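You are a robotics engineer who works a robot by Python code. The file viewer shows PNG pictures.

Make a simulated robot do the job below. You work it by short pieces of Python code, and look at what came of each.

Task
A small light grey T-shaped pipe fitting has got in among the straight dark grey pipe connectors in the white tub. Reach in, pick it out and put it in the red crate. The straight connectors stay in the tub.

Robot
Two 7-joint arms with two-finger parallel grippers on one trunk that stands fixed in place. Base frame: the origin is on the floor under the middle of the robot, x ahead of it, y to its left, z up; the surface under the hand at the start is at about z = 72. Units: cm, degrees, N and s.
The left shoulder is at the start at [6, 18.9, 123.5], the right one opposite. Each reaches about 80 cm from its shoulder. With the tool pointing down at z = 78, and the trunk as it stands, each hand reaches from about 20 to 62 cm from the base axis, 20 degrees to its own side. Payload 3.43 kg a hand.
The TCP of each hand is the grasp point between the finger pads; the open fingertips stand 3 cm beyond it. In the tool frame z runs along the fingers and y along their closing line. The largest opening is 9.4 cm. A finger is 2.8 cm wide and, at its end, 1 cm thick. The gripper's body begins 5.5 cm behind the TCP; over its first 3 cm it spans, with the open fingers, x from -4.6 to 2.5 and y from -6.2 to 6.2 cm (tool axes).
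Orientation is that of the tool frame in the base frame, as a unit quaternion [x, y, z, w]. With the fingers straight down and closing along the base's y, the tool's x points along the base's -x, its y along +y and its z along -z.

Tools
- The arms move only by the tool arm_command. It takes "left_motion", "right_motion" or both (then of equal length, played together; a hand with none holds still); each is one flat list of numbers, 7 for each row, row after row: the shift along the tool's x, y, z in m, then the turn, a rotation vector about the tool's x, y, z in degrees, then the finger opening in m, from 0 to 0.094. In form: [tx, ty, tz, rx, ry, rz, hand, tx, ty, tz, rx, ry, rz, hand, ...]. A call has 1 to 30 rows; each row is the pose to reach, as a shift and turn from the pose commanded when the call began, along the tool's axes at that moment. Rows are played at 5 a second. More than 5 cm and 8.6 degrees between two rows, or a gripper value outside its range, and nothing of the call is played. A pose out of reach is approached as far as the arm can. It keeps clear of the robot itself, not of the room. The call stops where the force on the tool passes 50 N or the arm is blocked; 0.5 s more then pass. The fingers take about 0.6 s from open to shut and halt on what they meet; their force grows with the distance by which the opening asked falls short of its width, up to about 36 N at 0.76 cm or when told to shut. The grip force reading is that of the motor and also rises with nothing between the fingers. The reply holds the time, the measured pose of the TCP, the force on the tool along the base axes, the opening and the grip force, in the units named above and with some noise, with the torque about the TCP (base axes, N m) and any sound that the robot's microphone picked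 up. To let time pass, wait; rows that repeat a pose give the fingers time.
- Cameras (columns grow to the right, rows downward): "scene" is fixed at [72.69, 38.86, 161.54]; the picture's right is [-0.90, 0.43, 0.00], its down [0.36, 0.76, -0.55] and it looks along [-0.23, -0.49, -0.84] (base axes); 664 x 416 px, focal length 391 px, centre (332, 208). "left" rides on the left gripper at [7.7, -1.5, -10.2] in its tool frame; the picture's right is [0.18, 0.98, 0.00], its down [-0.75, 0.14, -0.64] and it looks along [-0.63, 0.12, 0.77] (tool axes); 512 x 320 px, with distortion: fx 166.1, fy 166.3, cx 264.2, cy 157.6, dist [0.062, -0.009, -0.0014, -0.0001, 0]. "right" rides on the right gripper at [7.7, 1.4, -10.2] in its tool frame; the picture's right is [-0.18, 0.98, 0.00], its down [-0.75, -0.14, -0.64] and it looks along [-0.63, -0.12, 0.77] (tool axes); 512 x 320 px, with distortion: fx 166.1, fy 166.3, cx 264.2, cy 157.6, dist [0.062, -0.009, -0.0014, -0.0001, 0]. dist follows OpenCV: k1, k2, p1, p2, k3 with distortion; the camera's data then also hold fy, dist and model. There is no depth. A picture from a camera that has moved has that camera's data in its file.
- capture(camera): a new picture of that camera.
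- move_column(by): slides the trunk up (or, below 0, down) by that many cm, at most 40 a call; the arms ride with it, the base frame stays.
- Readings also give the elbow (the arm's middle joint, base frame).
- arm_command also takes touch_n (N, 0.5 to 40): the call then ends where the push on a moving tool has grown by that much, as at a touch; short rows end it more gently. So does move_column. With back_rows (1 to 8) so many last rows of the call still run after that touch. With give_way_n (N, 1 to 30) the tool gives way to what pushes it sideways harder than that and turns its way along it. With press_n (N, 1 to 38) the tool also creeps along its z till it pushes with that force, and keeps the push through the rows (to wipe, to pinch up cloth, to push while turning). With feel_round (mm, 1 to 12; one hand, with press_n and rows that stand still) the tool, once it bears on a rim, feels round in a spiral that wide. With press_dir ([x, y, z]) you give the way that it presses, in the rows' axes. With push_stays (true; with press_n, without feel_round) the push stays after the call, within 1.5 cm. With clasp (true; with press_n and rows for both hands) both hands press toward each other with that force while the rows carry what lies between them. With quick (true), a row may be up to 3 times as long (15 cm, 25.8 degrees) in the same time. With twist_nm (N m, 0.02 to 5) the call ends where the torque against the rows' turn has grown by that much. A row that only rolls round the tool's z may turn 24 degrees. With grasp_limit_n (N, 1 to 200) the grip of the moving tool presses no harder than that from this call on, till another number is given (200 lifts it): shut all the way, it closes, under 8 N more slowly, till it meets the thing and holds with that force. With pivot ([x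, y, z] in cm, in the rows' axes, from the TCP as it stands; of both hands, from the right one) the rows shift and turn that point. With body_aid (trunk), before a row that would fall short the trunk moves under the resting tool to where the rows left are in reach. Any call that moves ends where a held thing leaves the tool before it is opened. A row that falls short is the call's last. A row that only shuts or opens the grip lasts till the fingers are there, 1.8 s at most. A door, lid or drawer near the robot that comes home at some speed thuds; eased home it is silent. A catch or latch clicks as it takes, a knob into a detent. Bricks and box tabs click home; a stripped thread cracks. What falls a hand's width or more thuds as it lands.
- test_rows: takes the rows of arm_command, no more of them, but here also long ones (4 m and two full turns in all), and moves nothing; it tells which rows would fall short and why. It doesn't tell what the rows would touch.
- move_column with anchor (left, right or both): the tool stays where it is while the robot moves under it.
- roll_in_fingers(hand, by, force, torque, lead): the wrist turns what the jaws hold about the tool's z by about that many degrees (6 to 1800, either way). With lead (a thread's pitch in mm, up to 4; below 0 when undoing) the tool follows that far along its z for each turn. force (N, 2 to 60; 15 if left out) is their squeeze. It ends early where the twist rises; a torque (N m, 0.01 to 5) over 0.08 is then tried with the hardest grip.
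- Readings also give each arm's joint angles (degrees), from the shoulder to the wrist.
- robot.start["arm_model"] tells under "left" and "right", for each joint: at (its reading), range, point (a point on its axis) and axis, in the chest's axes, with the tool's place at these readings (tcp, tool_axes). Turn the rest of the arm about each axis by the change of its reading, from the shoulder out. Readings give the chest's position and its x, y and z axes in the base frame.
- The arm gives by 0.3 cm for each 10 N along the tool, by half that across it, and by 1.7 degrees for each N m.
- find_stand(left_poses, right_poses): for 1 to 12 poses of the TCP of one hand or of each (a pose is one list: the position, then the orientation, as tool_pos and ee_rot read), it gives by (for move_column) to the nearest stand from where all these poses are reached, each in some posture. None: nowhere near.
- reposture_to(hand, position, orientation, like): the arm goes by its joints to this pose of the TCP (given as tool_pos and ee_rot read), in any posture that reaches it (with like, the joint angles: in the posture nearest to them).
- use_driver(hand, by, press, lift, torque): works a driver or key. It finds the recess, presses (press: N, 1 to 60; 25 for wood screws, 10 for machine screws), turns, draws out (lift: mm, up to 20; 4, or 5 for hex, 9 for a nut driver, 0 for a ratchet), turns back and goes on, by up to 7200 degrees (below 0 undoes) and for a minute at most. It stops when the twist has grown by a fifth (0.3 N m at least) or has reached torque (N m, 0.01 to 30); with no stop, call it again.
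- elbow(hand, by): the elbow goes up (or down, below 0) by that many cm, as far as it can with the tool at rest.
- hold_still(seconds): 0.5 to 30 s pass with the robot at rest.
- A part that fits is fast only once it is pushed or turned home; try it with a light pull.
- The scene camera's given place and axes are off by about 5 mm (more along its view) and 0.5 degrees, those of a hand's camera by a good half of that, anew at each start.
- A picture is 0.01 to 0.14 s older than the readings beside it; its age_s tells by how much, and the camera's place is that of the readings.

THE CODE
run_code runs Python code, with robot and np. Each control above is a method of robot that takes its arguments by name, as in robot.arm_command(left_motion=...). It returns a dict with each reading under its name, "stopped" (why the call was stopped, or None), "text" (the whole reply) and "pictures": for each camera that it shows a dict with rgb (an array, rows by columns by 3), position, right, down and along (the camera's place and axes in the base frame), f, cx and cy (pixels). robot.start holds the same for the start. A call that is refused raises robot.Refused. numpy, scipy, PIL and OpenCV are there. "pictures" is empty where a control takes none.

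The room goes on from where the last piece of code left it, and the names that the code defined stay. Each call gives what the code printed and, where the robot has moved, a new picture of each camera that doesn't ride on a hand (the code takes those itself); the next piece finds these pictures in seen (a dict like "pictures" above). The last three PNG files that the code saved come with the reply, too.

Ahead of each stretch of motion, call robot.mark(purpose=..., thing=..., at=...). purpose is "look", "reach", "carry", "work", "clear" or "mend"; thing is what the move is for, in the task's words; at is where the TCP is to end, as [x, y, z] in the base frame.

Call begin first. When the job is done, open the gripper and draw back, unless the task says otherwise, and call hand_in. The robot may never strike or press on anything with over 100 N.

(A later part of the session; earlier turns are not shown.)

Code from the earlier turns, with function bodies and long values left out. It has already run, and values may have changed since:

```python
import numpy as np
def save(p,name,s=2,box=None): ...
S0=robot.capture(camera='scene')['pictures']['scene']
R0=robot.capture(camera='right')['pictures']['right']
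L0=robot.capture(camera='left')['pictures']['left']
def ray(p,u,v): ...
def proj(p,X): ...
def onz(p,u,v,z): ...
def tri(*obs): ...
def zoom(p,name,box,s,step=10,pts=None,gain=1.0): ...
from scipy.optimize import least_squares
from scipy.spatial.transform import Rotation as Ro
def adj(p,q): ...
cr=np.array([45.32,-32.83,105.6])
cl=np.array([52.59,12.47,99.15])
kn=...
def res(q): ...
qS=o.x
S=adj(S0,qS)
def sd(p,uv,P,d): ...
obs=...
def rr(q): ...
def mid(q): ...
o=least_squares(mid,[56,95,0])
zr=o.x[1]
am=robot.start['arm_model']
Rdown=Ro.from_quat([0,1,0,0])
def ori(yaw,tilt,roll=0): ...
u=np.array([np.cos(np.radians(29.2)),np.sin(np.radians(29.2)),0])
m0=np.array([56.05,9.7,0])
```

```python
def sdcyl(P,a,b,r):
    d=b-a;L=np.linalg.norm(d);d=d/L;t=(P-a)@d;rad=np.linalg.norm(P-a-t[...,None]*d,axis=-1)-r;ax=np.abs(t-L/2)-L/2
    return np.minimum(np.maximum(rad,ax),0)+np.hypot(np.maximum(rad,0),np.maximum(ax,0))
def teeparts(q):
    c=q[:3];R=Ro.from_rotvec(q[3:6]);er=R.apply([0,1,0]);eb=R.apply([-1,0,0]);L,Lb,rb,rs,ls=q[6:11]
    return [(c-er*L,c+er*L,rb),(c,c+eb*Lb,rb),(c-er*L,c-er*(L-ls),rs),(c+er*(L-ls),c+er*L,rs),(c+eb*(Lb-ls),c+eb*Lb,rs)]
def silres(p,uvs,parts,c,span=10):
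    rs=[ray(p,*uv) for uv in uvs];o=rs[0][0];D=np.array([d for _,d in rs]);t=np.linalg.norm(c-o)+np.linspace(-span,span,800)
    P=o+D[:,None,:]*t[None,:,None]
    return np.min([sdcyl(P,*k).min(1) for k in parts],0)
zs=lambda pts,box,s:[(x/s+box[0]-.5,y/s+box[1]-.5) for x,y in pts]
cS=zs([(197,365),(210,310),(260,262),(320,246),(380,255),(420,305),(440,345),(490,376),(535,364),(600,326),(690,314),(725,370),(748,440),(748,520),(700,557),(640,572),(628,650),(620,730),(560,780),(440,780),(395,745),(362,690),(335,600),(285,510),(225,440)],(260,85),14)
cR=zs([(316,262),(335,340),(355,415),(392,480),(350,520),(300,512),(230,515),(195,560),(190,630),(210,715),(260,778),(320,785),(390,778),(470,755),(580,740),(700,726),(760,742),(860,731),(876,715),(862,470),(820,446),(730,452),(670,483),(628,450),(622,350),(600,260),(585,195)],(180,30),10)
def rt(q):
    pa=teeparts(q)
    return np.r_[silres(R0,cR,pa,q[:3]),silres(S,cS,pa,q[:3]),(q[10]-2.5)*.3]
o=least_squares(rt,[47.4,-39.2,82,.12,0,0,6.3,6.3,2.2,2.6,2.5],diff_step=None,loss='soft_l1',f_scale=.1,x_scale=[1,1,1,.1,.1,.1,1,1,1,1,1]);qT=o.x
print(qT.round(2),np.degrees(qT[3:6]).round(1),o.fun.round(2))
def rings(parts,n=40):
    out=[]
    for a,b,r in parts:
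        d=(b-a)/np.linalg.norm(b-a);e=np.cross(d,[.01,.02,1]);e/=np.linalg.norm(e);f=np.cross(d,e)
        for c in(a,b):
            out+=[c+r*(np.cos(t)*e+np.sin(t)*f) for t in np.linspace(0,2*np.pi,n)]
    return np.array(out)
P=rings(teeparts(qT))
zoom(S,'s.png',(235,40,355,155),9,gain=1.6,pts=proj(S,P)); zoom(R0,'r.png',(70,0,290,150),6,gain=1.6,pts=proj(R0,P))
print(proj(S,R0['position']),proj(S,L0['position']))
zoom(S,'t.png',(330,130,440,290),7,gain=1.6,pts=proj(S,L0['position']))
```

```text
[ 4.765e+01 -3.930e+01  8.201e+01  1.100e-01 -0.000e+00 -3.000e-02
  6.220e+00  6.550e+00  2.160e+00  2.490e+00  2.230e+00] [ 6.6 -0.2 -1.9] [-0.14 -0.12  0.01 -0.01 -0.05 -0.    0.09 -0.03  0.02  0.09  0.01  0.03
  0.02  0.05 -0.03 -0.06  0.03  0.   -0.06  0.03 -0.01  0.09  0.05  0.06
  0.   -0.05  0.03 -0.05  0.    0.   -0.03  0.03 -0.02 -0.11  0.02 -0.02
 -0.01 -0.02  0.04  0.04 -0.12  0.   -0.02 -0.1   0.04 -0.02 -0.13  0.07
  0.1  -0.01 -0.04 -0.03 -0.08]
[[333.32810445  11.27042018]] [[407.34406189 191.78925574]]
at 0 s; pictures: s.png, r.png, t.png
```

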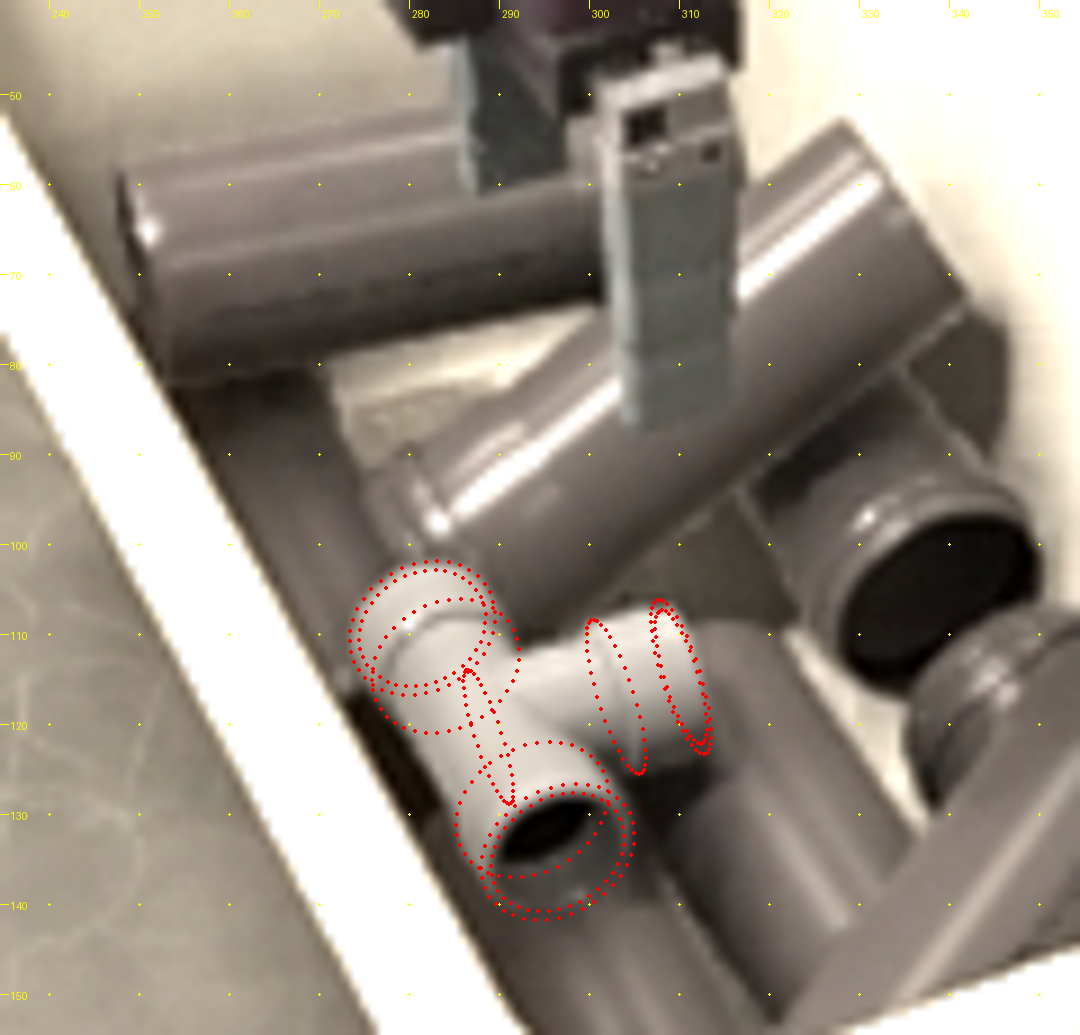

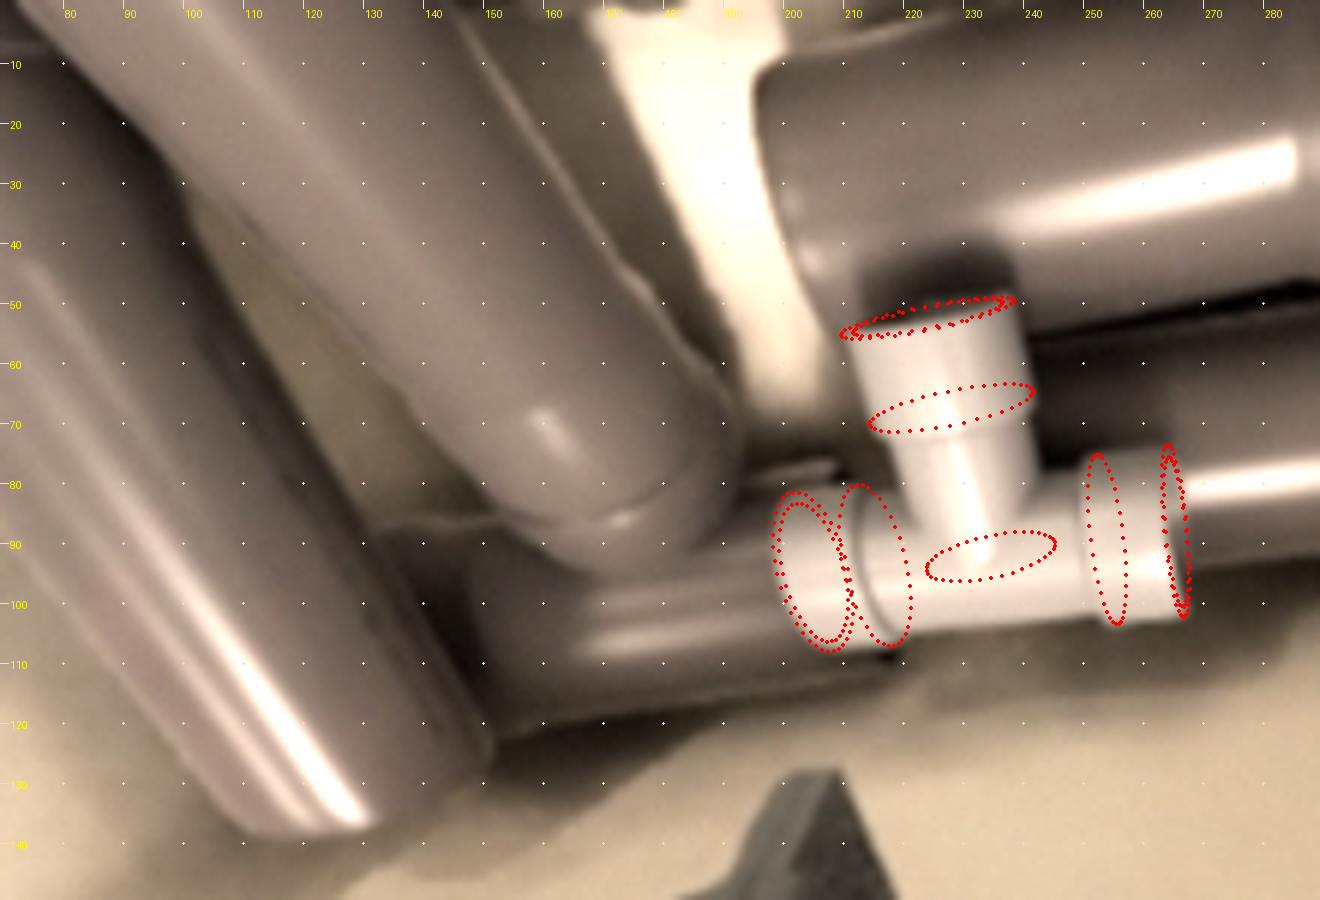

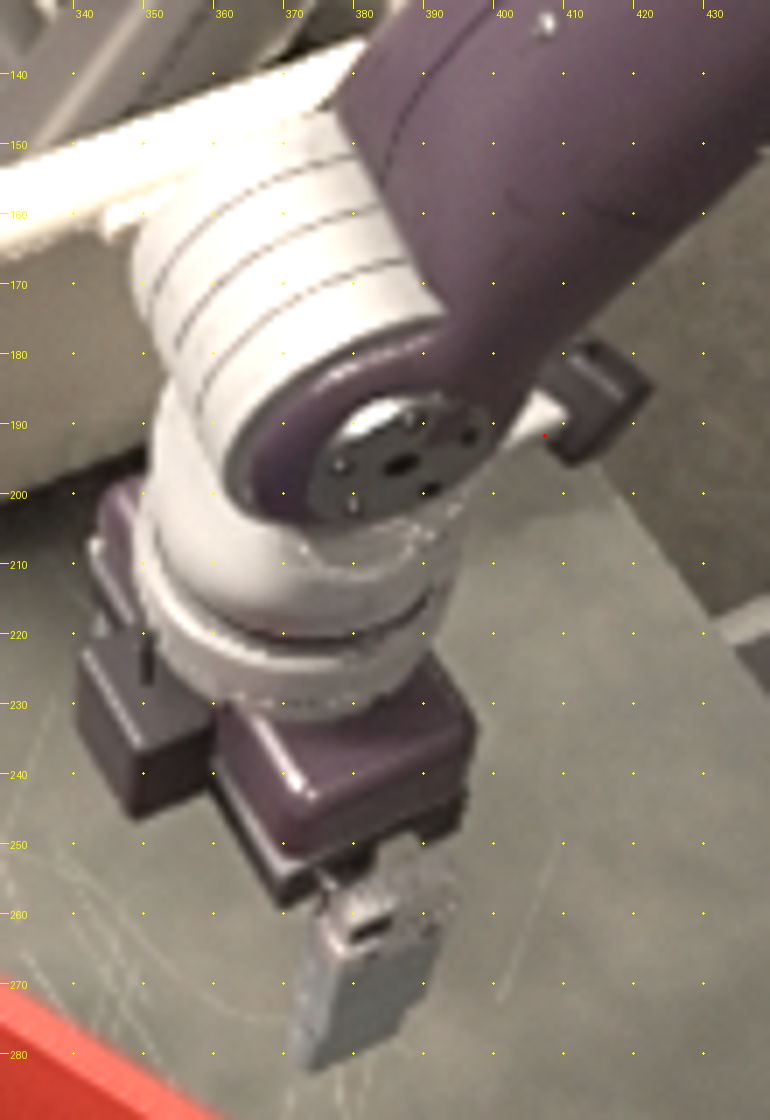

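```python
def fitpipe(cS_,cR_,a,b,r=3.75):
    def f(q):
        pa=[(q[:3],q[3:6],q[6])];c=(q[:3]+q[3:6])/2
        return np.r_[silres(S,cS_,pa,c,22),silres(R0,cR_,pa,c,22),(q[:6]-np.r_[a,b])*.01,(q[6]-r)*.1]
    o=least_squares(f,np.r_[a,b,r]);print(o.x.round(1),np.abs(o.fun).max().round(2));return (o.x[:3],o.x[3:6],o.x[6])
zS=lambda p:zs(p,(235,40),9);zR=lambda p:zs(p,(70,0),6)
p2=fitpipe(zS([(470,435),(590,335),(745,195),(840,118),(905,200),(968,295),(880,375),(740,485),(570,610),(370,490)]),zR([(20,0),(160,150),(400,390),(500,510),(620,572),(720,510),(742,420),(590,230),(470,40)]),[45,-50,79],[28,-50,86])
p1=fitpipe(zS([(120,172),(300,140),(450,120),(200,380),(400,335),(580,302),(130,270)]),zR([(0,510),(240,822),(320,838),(440,810),(492,750),(370,530),(200,230)]),[51,-60,82],[28,-63,78])
p3=fitpipe(zS([(322,370),(360,470)]),zR([(500,735),(700,700),(880,670),(380,522),(480,520),(830,465)]),[48,-43,76],[48,-66,76])
p4=fitpipe(zS([(785,635),(850,735),(920,835),(720,622),(665,855),(740,1000)]),zR([(760,75),(755,150),(790,280),(860,45),(950,15),(1050,325),(1300,275)]),[40.5,-43,76],[40.5,-20,76])
p5=fitpipe(zS([(660,880),(740,1000)]),zR([(1050,345),(1300,305),(1220,558),(1310,550)]),[48,-38,76],[48,-18,76])
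pipes=[p1,p2,p3,p4,p5]
P=rings(pipes)
zoom(S,'s.png',(235,40,355,155),9,gain=1.6,pts=proj(S,P)); zoom(R0,'r.png',(70,0,350,150),5,gain=1.6,pts=proj(R0,P))
print(rings([p1])[:,0].max(), rings([p1])[rings([p1])[:,0].argmax()])
```

```text
[ 45.  -51.7  77.   26.4 -53.   85.1   3.7] 0.54
[ 50.8 -61.4  85.1  11.7 -57.9  82.5   3.5] 0.3
[ 50.2 -44.1  72.5  48.3 -65.6  77.8   3.9] 0.19
[ 38.9 -43.1  76.3  39.2 -15.6  76.1   3.7] 0.2
[ 47.  -37.8  75.3  47.6 -18.4  78.5   3.7] 0.02
51.139671353063875 [ 51.13967135 -58.73698172  82.97715852]
at 0 s; pictures: s.png, r.png
```

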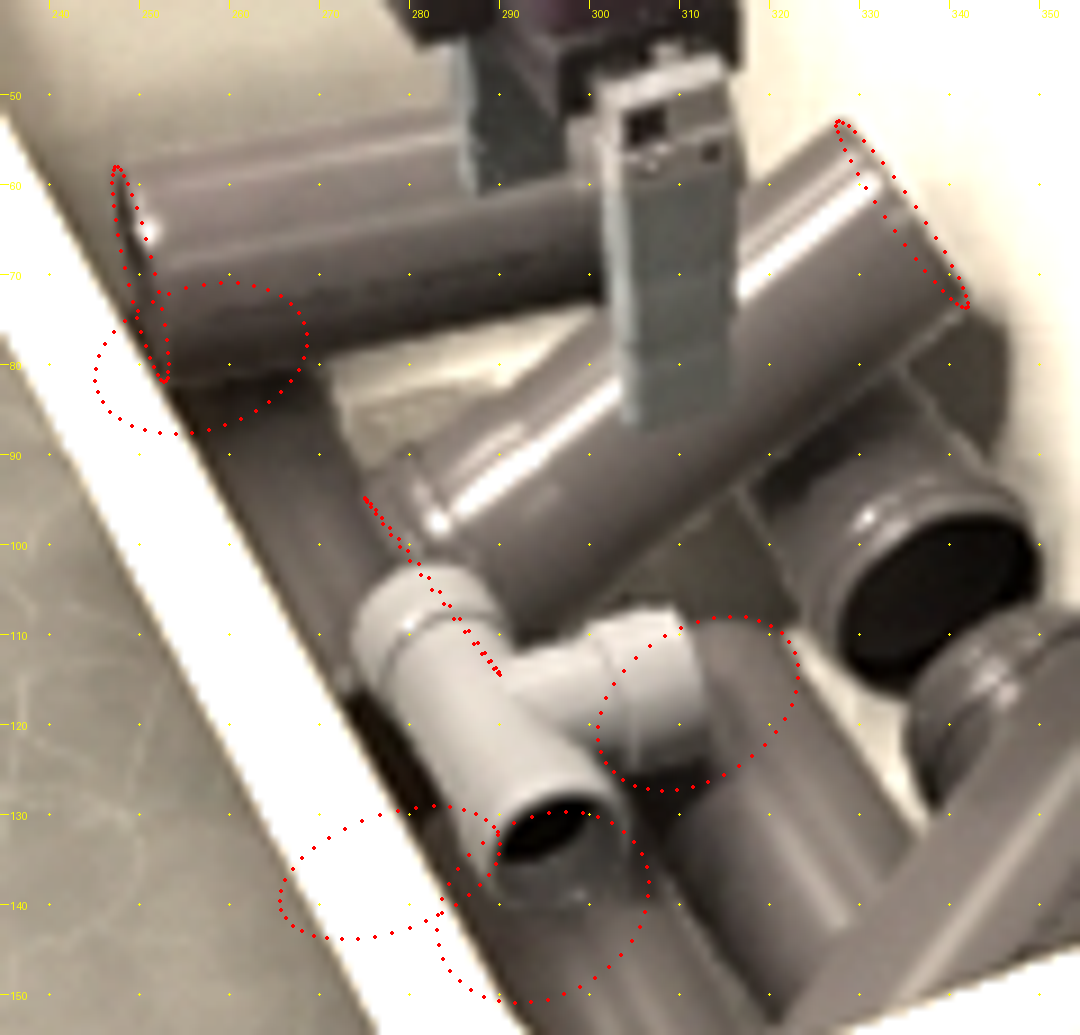

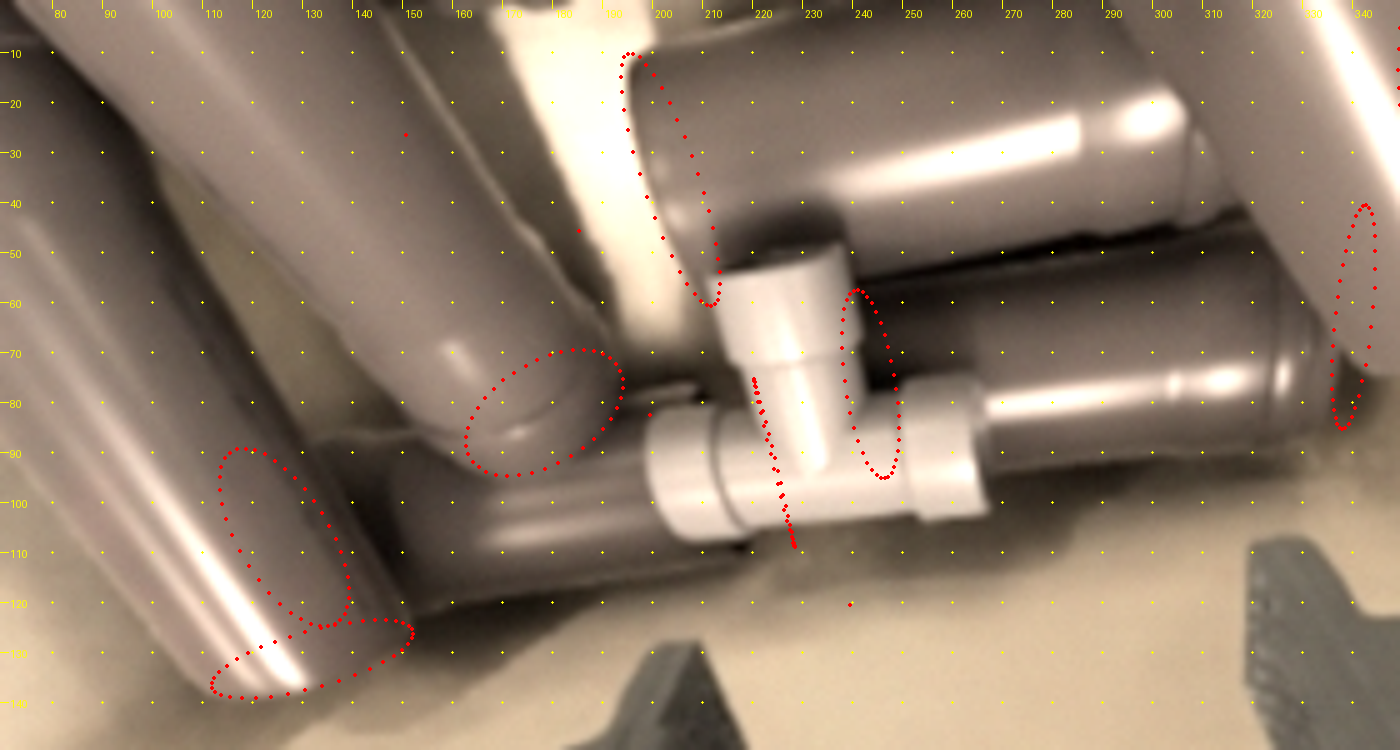

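```python
import itertools
def boxpts(lo,hi,st=.8):
    ax=[np.linspace(l,h,max(2,int((h-l)/st)+1)) for l,h in zip(lo,hi)];out=[]
    for i in range(3):
        a=[ax[j] if j==i else [lo[j],hi[j]] for j in range(3)];out+=list(itertools.product(*a))
    return np.array(out)
def handpts(side,w):
    sg=1 if side=='right' else -1;f=[]
    for s in(1,-1):
        f+=[boxpts([-1.4,w/2,1],[1.4,w/2+1,3])*[1,s,1],boxpts([-1.4,w/2,-5.5],[1.4,w/2+1.55,1])*[1,s,1]]
    b=[boxpts([-2.5,-5.2,-11],[2.5,5.2,-5.5]),boxpts([-4.6,-2.5,-11.5],[-2.5,2.5,-6.5])]
    for z in np.arange(-11,-25,-2.):
        r=4.2 if z>-16 else 5.5
        b.append(np.array([[r*np.cos(t),r*np.sin(t),z] for t in np.linspace(0,6.28,24)]))
    M=np.array([[-.18*sg,.98,0],[-.75,-.14*sg,-.64],[-.63,-.12*sg,.77]])
    c=[boxpts([-1.4,-1.4,-2.6],[1.4,1.4,0])@M+[7.7,1.45*sg,-10.2],np.linspace([3,0,-11],[8,1.5*sg,-10.5],8)]
    return np.vstack(f),np.vstack(b),np.vstack(c)
P=np.vstack([Rdown.apply(np.vstack(handpts('left',9.4)))+cl])
zoom(S,'t.png',(330,130,440,290),7,gain=1.6,pts=proj(S,P[P[:,2]<113]))
# crate frame
k=[onz(S,u_,v_,83.6) for u_,v_ in ((379.5,302),(302.5,252),(205.5,370.5))];print(np.round(k,1))
u=(k[2]-k[1]);Lc=np.linalg.norm(u);u/=Lc;v=np.cross([0,0,1],u);m0=(k[0]+k[1])/2;Wc=np.linalg.norm(k[0]-k[1]);m0[2]=0
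print(Lc,Wc,np.degrees(np.arctan2(u[1],u[0])),m0)
print('inner',[((onz(S,a,b,83.6)-m0)@np.c_[u,v]).round(1) for a,b in((340,281),(260,312),(345,345),(245,394))])
print('floor',[((onz(S,a,b,72.3)-m0)@np.c_[u,v]).round(1) for a,b in((306,280),(229,379),(360,316))])
def sdbox(P,lo,hi):
    lo=np.array(lo);hi=np.array(hi);d=np.abs(P-(lo+hi)/2)-(hi-lo)/2
    return np.linalg.norm(np.maximum(d,0),axis=1)+np.minimum(d.max(1),0)
def sdcrate(P):
    Q=(P-m0)@np.c_[u,v,[0,0,1]];t=1.6;h=Wc/2
    return np.min([sdbox(Q,[0,-h,70],[t,h,83.8]),sdbox(Q,[Lc-t,-h,70],[Lc,h,83.8]),sdbox(Q,[0,-h,70],[Lc,-h+t,83.8]),sdbox(Q,[0,h-t,70],[Lc,h,83.8])])
# tee frame: y=run, -x=branch, z=normal
def grasp(end,al,be,d,r=5.0):
    al,be=np.radians([al,be]);a=np.array([-np.sin(be)*np.cos(al),end*np.sin(al),np.cos(be)*np.cos(al)])
    z=-a;x=np.array([0,end,0.]);x-=z*(x@z);x/=np.linalg.norm(x)
    return np.array([0,end*r,0])+a*(3-d),Ro.from_matrix(np.c_[x,np.cross(z,x),z])
teeP=rings(teeparts(np.r_[np.zeros(6),qT[6:]]),16)
HL=handpts('left',6.4)
best=[]
for al in(0,5,10):
  for be in(-15,-20):
    g,Rg=grasp(1,al,be,1.4);loc=[Rg.apply(h)+g for h in HL]+[teeP];bb=[]
    for hd in range(200,275,10):
      Rt=Ro.from_euler('z',hd-90,degrees=True);L_=[Rt.apply(x) for x in loc]
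      for s in np.arange(10,19,1.):
        for l in np.arange(-3,3.1,.5):
            c=m0+u*s+v*l+[0,0,75.0];cl_=[sdcrate(x+c) for x in L_]
            wr=Rt.apply(g+Rg.apply([0,0,-20.5]))+c;rho=np.hypot(wr[0]-6,wr[1]-19)
            if rho<53.5:bb.append((round(min(cl_),2),hd,s,l,round(rho,1),np.round(cl_,1).tolist()))
    bb.sort(reverse=True);print(al,be,bb[:2])
print('chest bar',[onz(S,532,122,z).round(1) for z in(100,105,110,115)])
```

```text
[[51.4 18.3 83.6]
 [61.   0.9 83.6]
 [87.2 15.4 83.6]]
29.969823633516384 19.873510204332586 29.090939541421054 [56.19200979  9.57441823  0.        ]
inner [array([0.9, 0.7]), array([15.6, -8.8]), array([11.2,  8.9]), array([28.7, -1.2])]
floor [array([ 1.4, -8.7]), array([28.5, -8.7]), array([1.4, 6.8])]
0 -15 [(np.float64(1.17), 220, np.float64(12.0), np.float64(0.0), np.float64(53.2), [2.7, 1.2, 2.8, 1.4]), (np.float64(1.1), 210, np.float64(11.0), np.float64(-0.5), np.float64(52.9), [2.5, 1.1, 3.3, 1.2])]
0 -20 [(np.float64(1.46), 240, np.float64(14.0), np.float64(0.5), np.float64(53.2), [1.8, 1.5, 1.5, 1.9]), (np.float64(1.25), 240, np.float64(14.0), np.float64(0.0), np.float64(53.5), [1.3, 1.5, 1.5, 1.4])]
5 -15 [(np.float64(1.34), 220, np.float64(13.0), np.float64(0.0), np.float64(52.7), [2.7, 1.3, 2.1, 1.4]), (np.float64(1.27), 230, np.float64(14.0), np.float64(1.0), np.float64(53.2), [2.8, 1.3, 1.3, 2.3])]
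5 -20 [(np.float64(1.25), 230, np.float64(14.0), np.float64(0.0), np.float64(52.3), [1.9, 1.3, 1.3, 1.3]), (np.float64(0.93), 230, np.float64(14.0), np.float64(0.5), np.float64(52.0), [2.4, 0.9, 1.3, 1.8])]
10 -15 [(np.float64(1.28), 220, np.float64(14.0), np.float64(0.0), np.float64(52.2), [2.7, 1.5, 1.3, 1.4]), (np.float64(1.15), 210, np.float64(14.0), np.float64(-0.5), np.float64(52.3), [2.5, 1.2, 1.4, 1.2])]
10 -20 [(np.float64(0.93), 220, np.float64(14.0), np.float64(-0.5), np.float64(51.2), [2.3, 1.1, 1.4, 0.9]), (np.float64(0.75), 210, np.float64(14.0), np.float64(-1.0), np.float64(51.6), [2.5, 0.7, 1.3, 0.7])]
chest bar [array([  5.6,   2. , 100. ]), array([ 11.,   5., 105.]), array([ 16.5,   8. , 110. ]), array([ 21.9,  11. , 115. ])]
at 0 s; pictures: t.png
```

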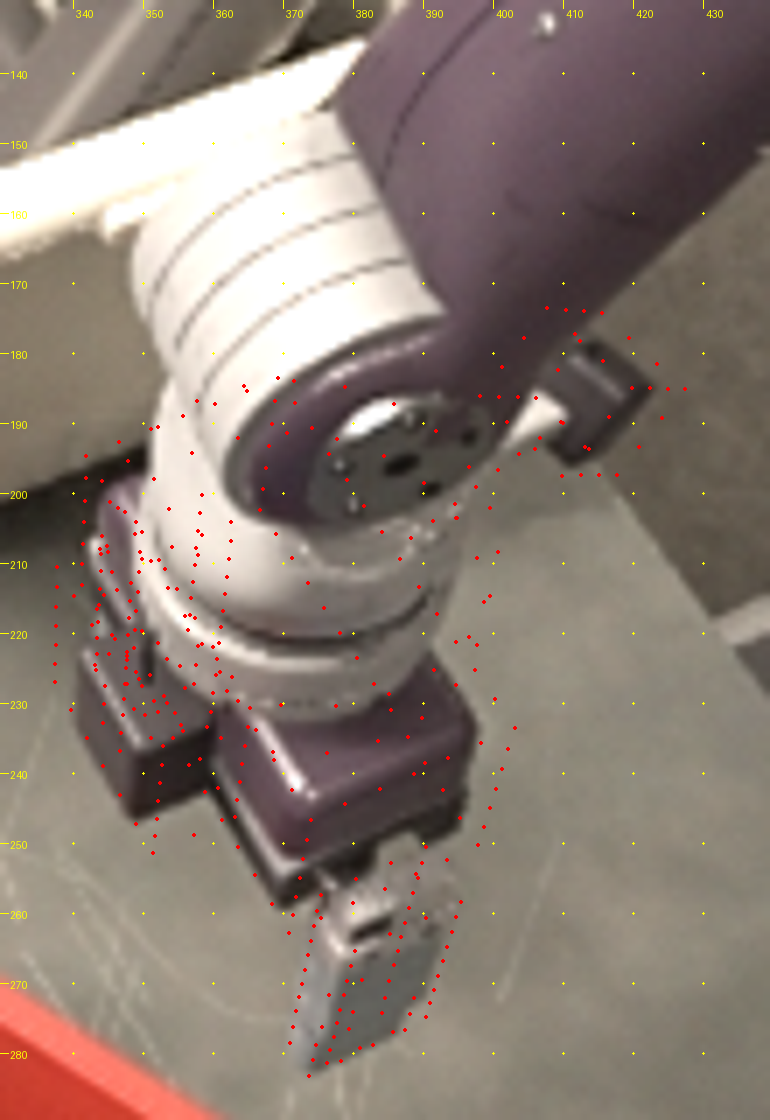

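```python
from scipy.spatial.transform import Slerp
mul=lambda A,B:(A[0]+A[1].apply(B[0]),A[1]*B[1])
inv=lambda A:(-A[1].inv().apply(A[0]),A[1].inv())
back=lambda A,d:(A[0]+A[1].apply([0,0,-d]),A[1])
app=lambda A,P:A[1].apply(P)+A[0]
def pose(r,side):return np.array(r[side+'_tool_pos'],float),Ro.from_quat(r[side+'_ee_rot'])
cmd={s:pose(robot.start,s) for s in('left','right')}
def rows(side,ps,ws):
    B=inv(cmd[side]);out=[]
    for p,w in zip(ps,np.broadcast_to(ws,len(ps))):
        t,R=mul(B,p);out+=list(t/100)+list(np.degrees(R.as_rotvec()))+[w/100]
    return [float(x) for x in out]
T0=(qT[:3].copy(),Ro.from_rotvec(qT[3:6]))
def sdtub(P):
    wall=np.where(P[:,2]<96.7,52.4+(P[:,2]-76)*(54.8-52.4)/19-P[:,0],np.hypot(P[:,2]-96.7,np.maximum(54.8-P[:,0],0)))
    return round(wall.min(),1),[round(sdcyl(P,*k).min(),1) for k in (p1,(p2[0],p2[1],4.4),(np.array([48.5,-42,75.8]),np.array([48.5,-66,76.3]),3.75),p4,p5)]
gR=grasp(-1,4,15,1.9);GR=mul(T0,gR);print(GR[0],GR[1].as_matrix().round(2))
for d in(0,3,8,14):print(d,[sdtub(app(back(GR,d),h)) for h in handpts('right',7.0)])
gL=grasp(1,3,-16,1.4)
TH=(np.array([44,0,102.]),Ro.from_euler('z',135-90,degrees=True))
TP=(m0+u*13+[0,0,75.0],Ro.from_euler('z',223-90,degrees=True))
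HR=mul(TH,gR);HLp=mul(TH,gL);PL=mul(TP,gL)
from scipy.spatial import cKDTree
print('hand gap',cKDTree(app(HR,np.vstack(handpts('right',7)))).query(app(HLp,np.vstack(handpts('left',7))))[0].min())
print(HR[0],HLp[0],PL[0],[sdcrate(app(PL,h)) for h in HL])
up=lambda A,z:(A[0]+[0,0,z],A[1])
Rs=[back(GR,14),GR,back(GR,22),up(HR,2),HR,HR,back(HR,11),back(HR,11),back(HR,11),back(HR,11)]
Ls=[cmd['left']]*3+[back(HLp,9),back(HLp,8),HLp,HLp,up(PL,15),up(PL,8),PL]
print(robot.test_rows(left_motion=rows('left',Ls,7),right_motion=rows('right',Rs,7))['text'])
```

```text
[ 47.19346682 -44.45486608  82.48264454] [[-0.02 -0.96  0.27]
 [-0.98  0.06  0.17]
 [-0.18 -0.26 -0.95]]
0 [(np.float64(0.7), [np.float64(10.7), np.float64(2.4), np.float64(0.9), np.float64(1.6), np.float64(4.1)]), (np.float64(3.3), [np.float64(9.3), np.float64(3.5), np.float64(7.9), np.float64(6.7), np.float64(10.1)]), (np.float64(9.8), [np.float64(4.0), np.float64(5.5), np.float64(10.4), np.float64(14.4), np.float64(17.5)])]
3 [(np.float64(1.8), [np.float64(10.6), np.float64(2.6), np.float64(3.4), np.float64(2.8), np.float64(5.8)]), (np.float64(4.4), [np.float64(9.7), np.float64(5.3), np.float64(10.9), np.float64(9.5), np.float64(13.0)]), (np.float64(11.0), [np.float64(5.9), np.float64(7.8), np.float64(13.4), np.float64(16.6), np.float64(20.1)])]
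8 [(np.float64(3.8), [np.float64(10.6), np.float64(4.4), np.float64(8.1), np.float64(6.6), np.float64(10.0)]), (np.float64(6.2), [np.float64(11.2), np.float64(8.7), np.float64(15.8), np.float64(14.3), np.float64(17.9)]), (np.float64(12.6), [np.float64(9.7), np.float64(11.7), np.float64(18.3), np.float64(20.7), np.float64(24.8)])]
14 [(np.float64(6.1), [np.float64(11.4), np.float64(7.9), np.float64(13.8), np.float64(12.1), np.float64(15.7)]), (np.float64(9.4), [np.float64(14.7), np.float64(13.0), np.float64(21.7), np.float64(20.1), np.float64(23.9)]), (np.float64(15.5), [np.float64(14.9), np.float64(16.3), np.float64(24.2), np.float64(26.0), np.float64(30.5)])]
hand gap 1.8106241845781499
[ 47.38896813  -3.79061529 103.05993017] [ 40.71667541   3.90616597 103.53591091] [63.53367552 12.74998059 76.53591091] [np.float64(2.4998241503329277), np.float64(1.329916091065775), np.float64(2.075138298095282)]
every row is in reach
at 0 s; pictures: scene
```

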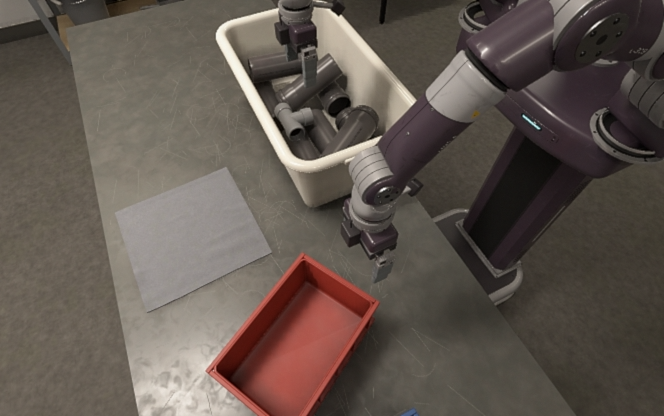

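```python
for sh in (1,2,3,5,8):
    g=(gL[0]-[0,sh,0],gL[1]);H=mul(TH,g)
    print(sh,robot.test_rows(left_motion=rows('left',Ls[:5]+[H],7),right_motion=rows('right',Rs[:6],7))['text'])
for dx in(0,1,2,4):
    print(dx,robot.test_rows(left_motion=rows('left',[up(PL,15),up(PL,8),(PL[0]+[dx,0,0],PL[1])],7))['text'])
print(robot.find_stand(left_poses=[list(PL[0])+list(PL[1].as_quat())])['text'])
def fk(side,q,chest=np.array([.2,0,123.37])):
    m=am[side];T=(np.zeros(3),Ro.identity());pts=[]
    for i in range(7):
        p=np.array(m['point'][i]);pts.append(app(T,p)+chest);R=Ro.from_rotvec(np.array(m['axis'][i])*np.radians(q[i]-m['at'][i]));T=mul(T,(p-R.apply(p),R))
    E=mul(T,(np.array(m['tcp']),Ro.from_matrix(np.array(m['tool_axes']).T)));return (E[0]+chest,E[1]),np.array(pts)
def ik(side,T,q0=None,dz=0):
    m=am[side];q0=np.array(m['at']) if q0 is None else q0;rg=np.array(m['range'])
    def f(q):
        E,_=fk(side,q,np.array([.2,0,123.37+dz]));return np.r_[E[0]-T[0],(E[1]*T[1].inv()).as_rotvec()*30,(q-q0)*.002]
    o=least_squares(f,np.clip(q0,rg[:,0]+.1,rg[:,1]-.1),bounds=(rg[:,0],rg[:,1]));return o.x,np.linalg.norm(o.fun[:6])
for side,ps in(('right',Rs[:7]),('left',Ls[3:])):
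    q=None
    for p in ps:
        q,e=ik(side,p,q);print(side,p[0].round(1),q.round(),round(e,2))
print(ik('left',PL,dz=-10))
```

```text
1 every row is in reach
2 every row is in reach
3 every row is in reach
5 every row is in reach
8 every row is in reach
0 every row is in reach
1 left hand would fall short: row 3 (row 3: the arm is stretched; short by 1.6 cm and 0.0 degrees; the last pose is in reach with the trunk moved by -15.0 cm; with body_aid the robot looks for a place from which the rows are in reach)
2 left hand would fall short: row 3 (row 3: the arm is stretched; short by 2.9 cm and 0.0 degrees; the last pose is in reach with the trunk moved by -5.0 cm; with body_aid the robot looks for a place from which the rows are in reach)
4 left hand would fall short: row 3 (row 3: the arm is stretched; short by 4.6 cm and 0.0 degrees; the last pose is in reach with the trunk moved by -10.0 cm; with body_aid the robot looks for a place from which the rows are in reach)
by: -20.0
right [ 43.5 -46.8  95.8] [  45.   50.   16.   83. -144.  -32.   17.] 0.0
right [ 47.2 -44.5  82.5] [  39.   74.   16.   65. -138.  -26.   15.] 0.0
right [ 41.3 -48.2 103.4] [  48.   41.   12.   89. -150.  -38.   21.] 0.0
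right [ 47.4  -3.8 105.1] [ -15.   32.   14.  100. -153.  -25.   36.] 0.0
right [ 47.4  -3.8 103.1] [ -15.   34.   16.   99. -150.  -23.   32.] 0.0
right [ 47.4  -3.8 103.1] [ -15.   34.   16.   99. -150.  -23.   32.] 0.0
right [ 45.9  -6.3 113.7] [ -12.   21.   10.  105. -160.  -36.   41.] 0.0
left [ 42.1   6.  112.2] [-12.  24.  14.  98.  19.  53. -45.] 0.0
left [ 42.    5.8 111.2] [-12.  24.  15.  98.  19.  51. -46.] 0.0
left [ 40.7   3.9 103.5] [-15.  30.  21.  98.  25.  39. -50.] 0.0
left [ 40.7   3.9 103.5] [-15.  30.  21.  98.  25.  39. -50.] 0.0
left [63.5 12.7 91.5] [-3. 73.  5. 57. 17. 32. 33.] 0.0
left [63.5 12.7 84.5] [-3. 86.  3. 47. 17. 31. 33.] 0.0
left [63.5 12.7 76.5] [ -3. 117. -12.  20.  13.  42.  38.] 0.19
(array([-3.02865913, 81.61702815,  4.99881062, 49.53673388, 17.08731763,
       31.37401113, 32.80377749]), np.float64(0.001254331755009232))
at 0 s; pictures: scene
```

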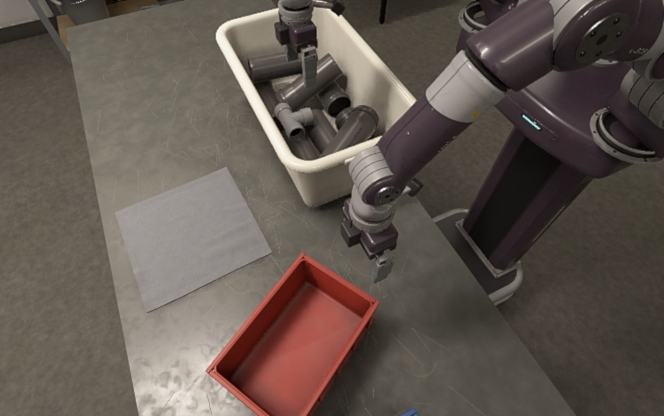

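```python
from math import comb
def ease(t,a=.25):
    t=np.clip(t,0,1);vm=1/(1-a)
    return np.where(t<a,vm*t*t/(2*a),np.where(t>1-a,1-vm*(1-t)**2/(2*a),vm*(t-a/2)))
def path(A,B,N,via=(),rot=(0,1),span=(0,1)):
    C=[A[0]]+[np.array(x,float) for x in via]+[B[0]];n=len(C)-1;out=[];rv=(B[1]*A[1].inv()).as_rotvec()
    for t in np.arange(1,N+1)/N:
        t=np.clip((t-span[0])/(span[1]-span[0]),0,1)
        s=float(ease(t));r=float(ease((t-rot[0])/(rot[1]-rot[0]),.18))
        out.append((sum(comb(n,i)*s**i*(1-s)**(n-i)*C[i] for i in range(n+1)),Ro.from_rotvec(rv*r)*A[1]))
    return out
def steps(side,ps):
    a=[cmd[side]]+ps
    return round(max(np.linalg.norm(x[0]-y[0]) for x,y in zip(a,a[1:])),2),round(max(np.degrees((x[1]*y[1].inv()).magnitude()) for x,y in zip(a,a[1:])),2)
gR=grasp(-1,1,15,1.9);GR=mul(T0,gR);gL=grasp(1,6,-16,1.4)
PRE=back(GR,7)
ps=path(cmd['right'],PRE,14,via=[back(GR,17)[0]])
print(steps('right',ps));q=None
for p in ps+[back(GR,3),GR]:
    q,e=ik('right',p,q);c=[sdtub(app(p,h)) for h in handpts('right',7.2)]
    print(p[0].round(1),q.round(),round(e,2),min(x[0] for x in c),min(min(x[1]) for x in c))
print(robot.test_rows(right_motion=rows('right',ps+[back(GR,3),GR],7))['text'])
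```

```text
(np.float64(2.46), np.float64(7.72))
[ 45.2 -33.2 105.4] [ 20.  22.  37.  80.  -0.  42. -21.] 0.0 9.9 21.6
[ 45.1 -34.3 104.8] [ 22.  22.  37.  80.  -0.  40. -27.] 0.0 9.4 21.2
[ 44.8 -35.9 103.9] [ 24.  22.  38.  80.   1.  37. -38.] 0.0 8.7 20.2
[ 44.4 -38.  102.5] [ 27.  24.  39.  79.   2.  34. -49.] 0.0 7.9 18.4
[ 44.2 -39.8 101.1] [ 30.  26.  40.  78.   5.  31. -62.] 0.0 7.1 16.7
[ 44.1 -41.4  99.6] [ 32.  28.  41.  76.   8.  29. -75.] 0.0 6.6 15.2
[ 44.  -42.7  98.1] [ 35.  30.  43.  73.  11.  28. -88.] 0.0 6.2 13.7
[ 44.1 -43.8  96.5] [  36.   33.   44.   70.   16.   27. -101.] 0.0 5.7 11.9
[ 44.2 -44.6  94.9] [  38.   35.   46.   66.   20.   27. -114.] 0.0 5.1 9.8
[ 44.5 -45.1  93.2] [  39.   38.   47.   62.   24.   27. -126.] 0.0 4.6 7.9
[ 44.8 -45.3  91.5] [  40.   41.   49.   57.   27.   28. -137.] 0.0 4.0 6.2
[ 45.1 -45.3  90.2] [  40.   43.   50.   54.   30.   29. -147.] 0.0 3.6 5.0
[ 45.3 -45.3  89.5] [  40.   45.   50.   51.   31.   30. -153.] 0.0 3.3 4.3
[ 45.3 -45.2  89.2] [  40.   46.   51.   50.   32.   30. -155.] 0.0 3.3 4.1
[ 46.4 -44.8  85.4] [  39.   54.   48.   45.   33.   29. -155.] 0.0 1.7 2.7
[ 47.2 -44.4  82.5] [  38.   61.   46.   41.   33.   28. -154.] 0.0 0.6 1.1
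every row is in reach
at 0 s; pictures: scene
```

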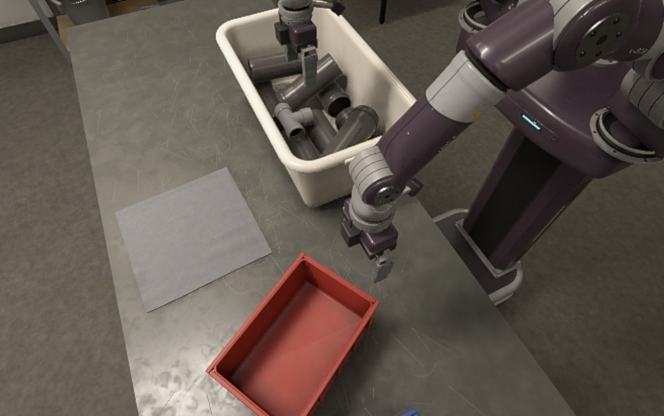

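```python
def go(left=None,right=None,**kw):
    a={}
    for s,m in(('left',left),('right',right)):
        if m is not None:a[s+'_motion']=rows(s,*m)
    r=robot.arm_command(**a,**kw)
    for s,m in(('left',left),('right',right)):
        if m is not None:
            M=pose(r,s);print(s,'err',(M[0]-m[0][-1][0]).round(2),np.degrees((M[1]*m[0][-1][1].inv()).as_rotvec()).round(1))
            cmd[s]=M if r['stopped'] else m[0][-1]
    print('stopped:',r['stopped']);print(r['text']);return r
robot.mark(purpose='reach',thing='light grey T-shaped pipe fitting',at=GR[0].round(1).tolist())
r=go(right=(ps,np.interp(np.arange(14),[0,5],[9.0,7.0])))
R1=robot.capture(camera='right')['pictures']['right']
zoom(R1,'r.png',(100,0,420,220),4,step=20,gain=1.3,pts=proj(R1,rings(teeparts(qT))))
```

```text
right err [-0.02 -0.11  0.07] [ 0.1 -0.2  0.1]
stopped: None
t: 3.8
left_tool_pos: [52.67, 12.39, 99.08]
left_ee_rot: [0.0, 1.0, 0.0, -0.001]
left_contact_force: [0.1, -0.3, -0.1]
left_ft_torque: [-0.01, -0.01, -0.02]
left_gripper_width: 9.41
left_grip_force: 0.1
left_joint angles: [-7.9, 47.6, 13.6, 80.5, -0.1, 38.4, 7.9]
left_elbow: [32.94, 15.5, 138.85]
right_tool_pos: [45.32, -45.34, 89.26]
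right_ee_rot: [-0.683, 0.715, -0.049, 0.14]
right_contact_force: [0.2, -0.5, 0.5]
right_ft_torque: [0.0, 0.02, -0.01]
right_gripper_width: 7.0
right_grip_force: 0.2
right_joint angles: [40.5, 44.9, 50.2, 52.2, 32.9, 29.3, -156.4]
right_elbow: [26.38, -35.98, 129.93]
right joints allow a turn about the tool's z of: [340.0, -20.0]
trunk travel left (down, up): [-80.7, 18.3]
chest position: [0.19, -0.15, 123.47]
chest axes: [[1.0, 0.0, -0.0022], [0.0, 1.0, 0.0011], [0.0022, -0.0011, 1.0]]
at 4 s; pictures: scene, r.png
```

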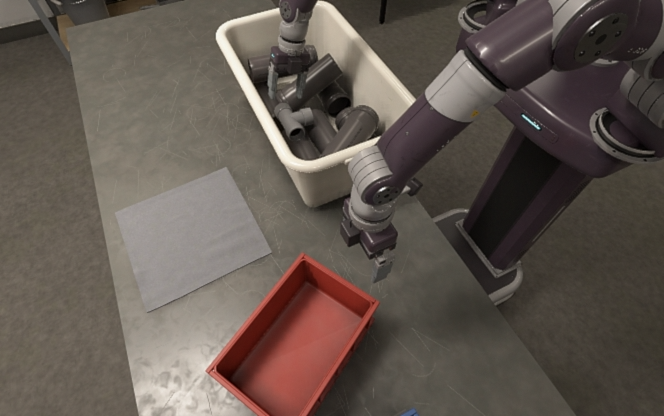

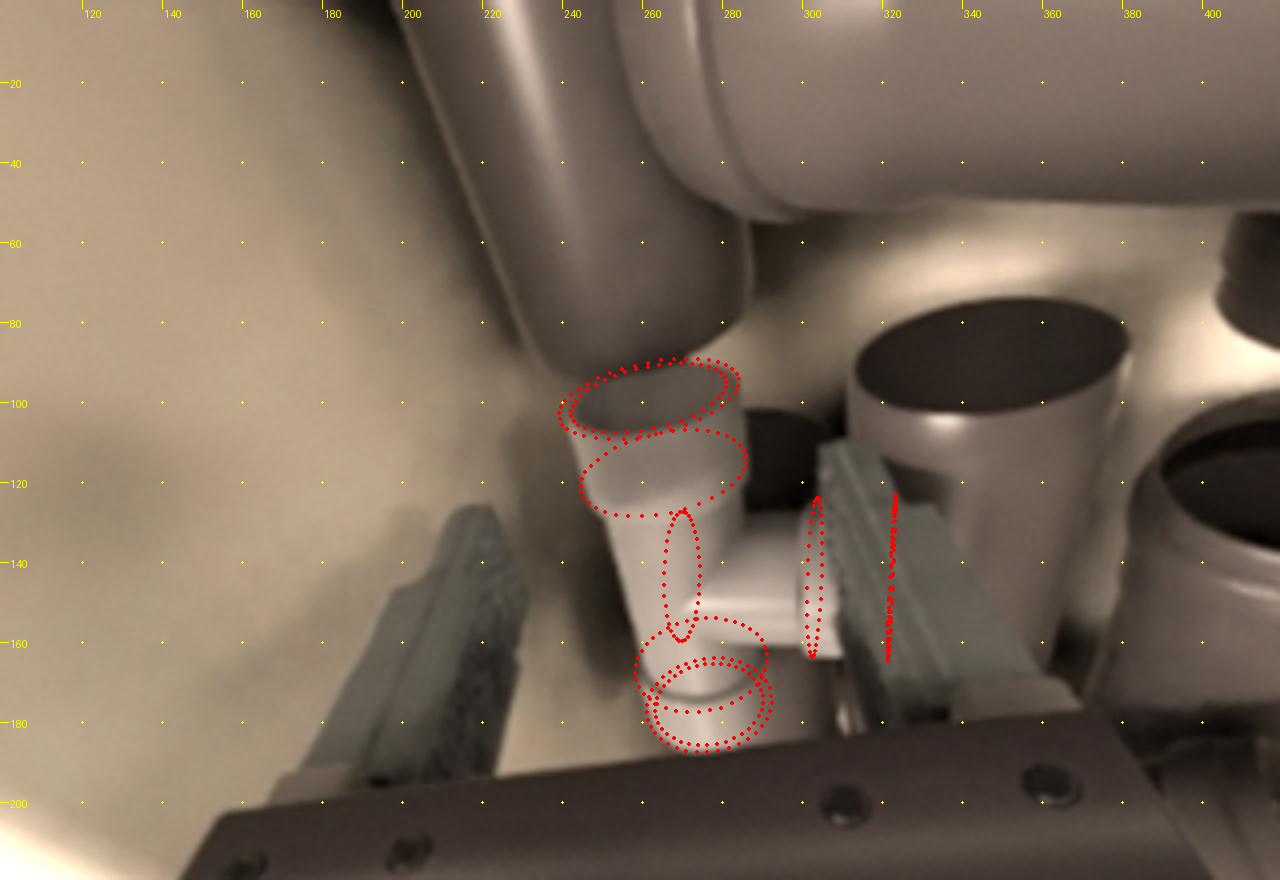

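```python
c1=zs([(392,5),(440,140),(490,260),(535,355),(752,250),(748,310),(700,353)],(100,0),4)
def f(q):
    pa=[(q[:3],q[3:6],3.75)];c=(q[:3]+q[3:6])/2
    return np.r_[silres(R1,c1,pa,c,22),silres(R0,zR([(500,735),(700,700),(880,670),(380,522),(480,520),(830,465)]),pa,c,22),(q[4]+66)*.1]
o=least_squares(f,[48.5,-42,76,48.5,-66,76]);print(o.x.round(1),o.fun.round(2))
print(sdcyl(app(GR,handpts('right',7)[0]),o.x[:3],o.x[3:],3.75).min())
F=app(GR,handpts('right',7)[0]);print(F[F[:,0].argmax()])
```

```text
[ 49.3 -45.5  75.5  47.6 -66.1  79.7] [-0.14  0.07  0.13  0.02  0.13  0.04 -0.12  0.03 -0.06 -0.04  0.13 -0.21
 -0.03 -0.01]
1.383893969404629
[ 52.36785072 -43.20745854  83.02460568]
at 4 s; pictures: none, as the robot has not moved
```

```python
robot.mark(purpose='reach',thing='light grey T-shaped pipe fitting',at=GR[0].round(1).tolist())
r=go(right=(path(cmd['right'],GR,6),7.0),touch_n=8)
if not r['stopped']:
    r=go(right=([GR],0.0))
R2=robot.capture(camera='right')['pictures']['right']
zoom(R2,'r.png',(100,0,420,220),4,step=20,gain=1.3,pts=proj(R2,rings(teeparts(qT))))
```

```text
right err [ 0.04 -0.16  0.16] [ 0.1 -0.   0.2]
stopped: None
t: 7.0
left_tool_pos: [52.67, 12.38, 99.08]
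left_ee_rot: [0.0, 1.0, 0.0, -0.001]
left_contact_force: [-0.3, -0.5, 0.2]
left_ft_torque: [0.0, -0.01, -0.02]
left_gripper_width: 9.41
left_grip_force: 0.1
left_joint angles: [-7.9, 47.6, 13.6, 80.5, -0.1, 38.3, 7.9]
left_elbow: [32.94, 15.5, 138.85]
right_tool_pos: [47.23, -44.56, 82.65]
right_ee_rot: [-0.684, 0.714, -0.048, 0.139]
right_contact_force: [-0.7, -0.6, 0.0]
right_ft_torque: [-0.01, -0.02, 0.0]
right_gripper_width: 7.0
right_grip_force: 0.0
right_joint angles: [38.3, 60.3, 45.9, 42.1, 34.0, 27.8, -155.6]
right_elbow: [28.12, -36.41, 123.83]
right joints allow a turn about the tool's z of: [340.0, -20.0]
trunk travel left (down, up): [-80.7, 18.3]
chest position: [0.2, -0.16, 123.47]
chest axes: [[1.0, 0.0, -0.0023], [0.0, 1.0, 0.0012], [0.0023, -0.0012, 1.0]]
right err [ 0.06 -0.13  0.19] [ 0.3 -0.   0.1]
stopped: None
t: 8.0
left_tool_pos: [52.66, 12.41, 99.08]
left_ee_rot: [0.0, 1.0, 0.0, -0.001]
left_contact_force: [-0.3, 0.8, 0.0]
left_mean force: [-0.06, 0.05, -0.15]
left_ft_torque: [-0.03, -0.02, -0.01]
left_gripper_width: 9.41
left_grip_force: 0.0
left_joint angles: [-7.9, 47.6, 13.6, 80.5, -0.1, 38.3, 8.0]
left_elbow: [32.94, 15.5, 138.85]
right_tool_pos: [47.25, -44.53, 82.68]
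right_ee_rot: [-0.683, 0.715, -0.047, 0.14]
right_contact_force: [0.3, 0.9, 0.4]
right_mean force: [0.15, 0.39, 0.63]
right_ft_torque: [0.05, 0.01, 0.03]
right_gripper_width: 4.76
right_grip_force: 35.9
right_joint angles: [38.3, 60.5, 45.6, 42.0, 33.9, 28.2, -155.3]
right_elbow: [28.12, -36.41, 123.83]
right joints allow a turn about the tool's z of: [340.0, -20.0]
trunk travel left (down, up): [-80.7, 18.3]
chest position: [0.19, -0.12, 123.47]
chest axes: [[1.0, 0.0001, -0.0021], [-0.0001, 1.0, 0.0009], [0.0021, -0.0009, 1.0]]
at 8 s; pictures: scene, r.png
```

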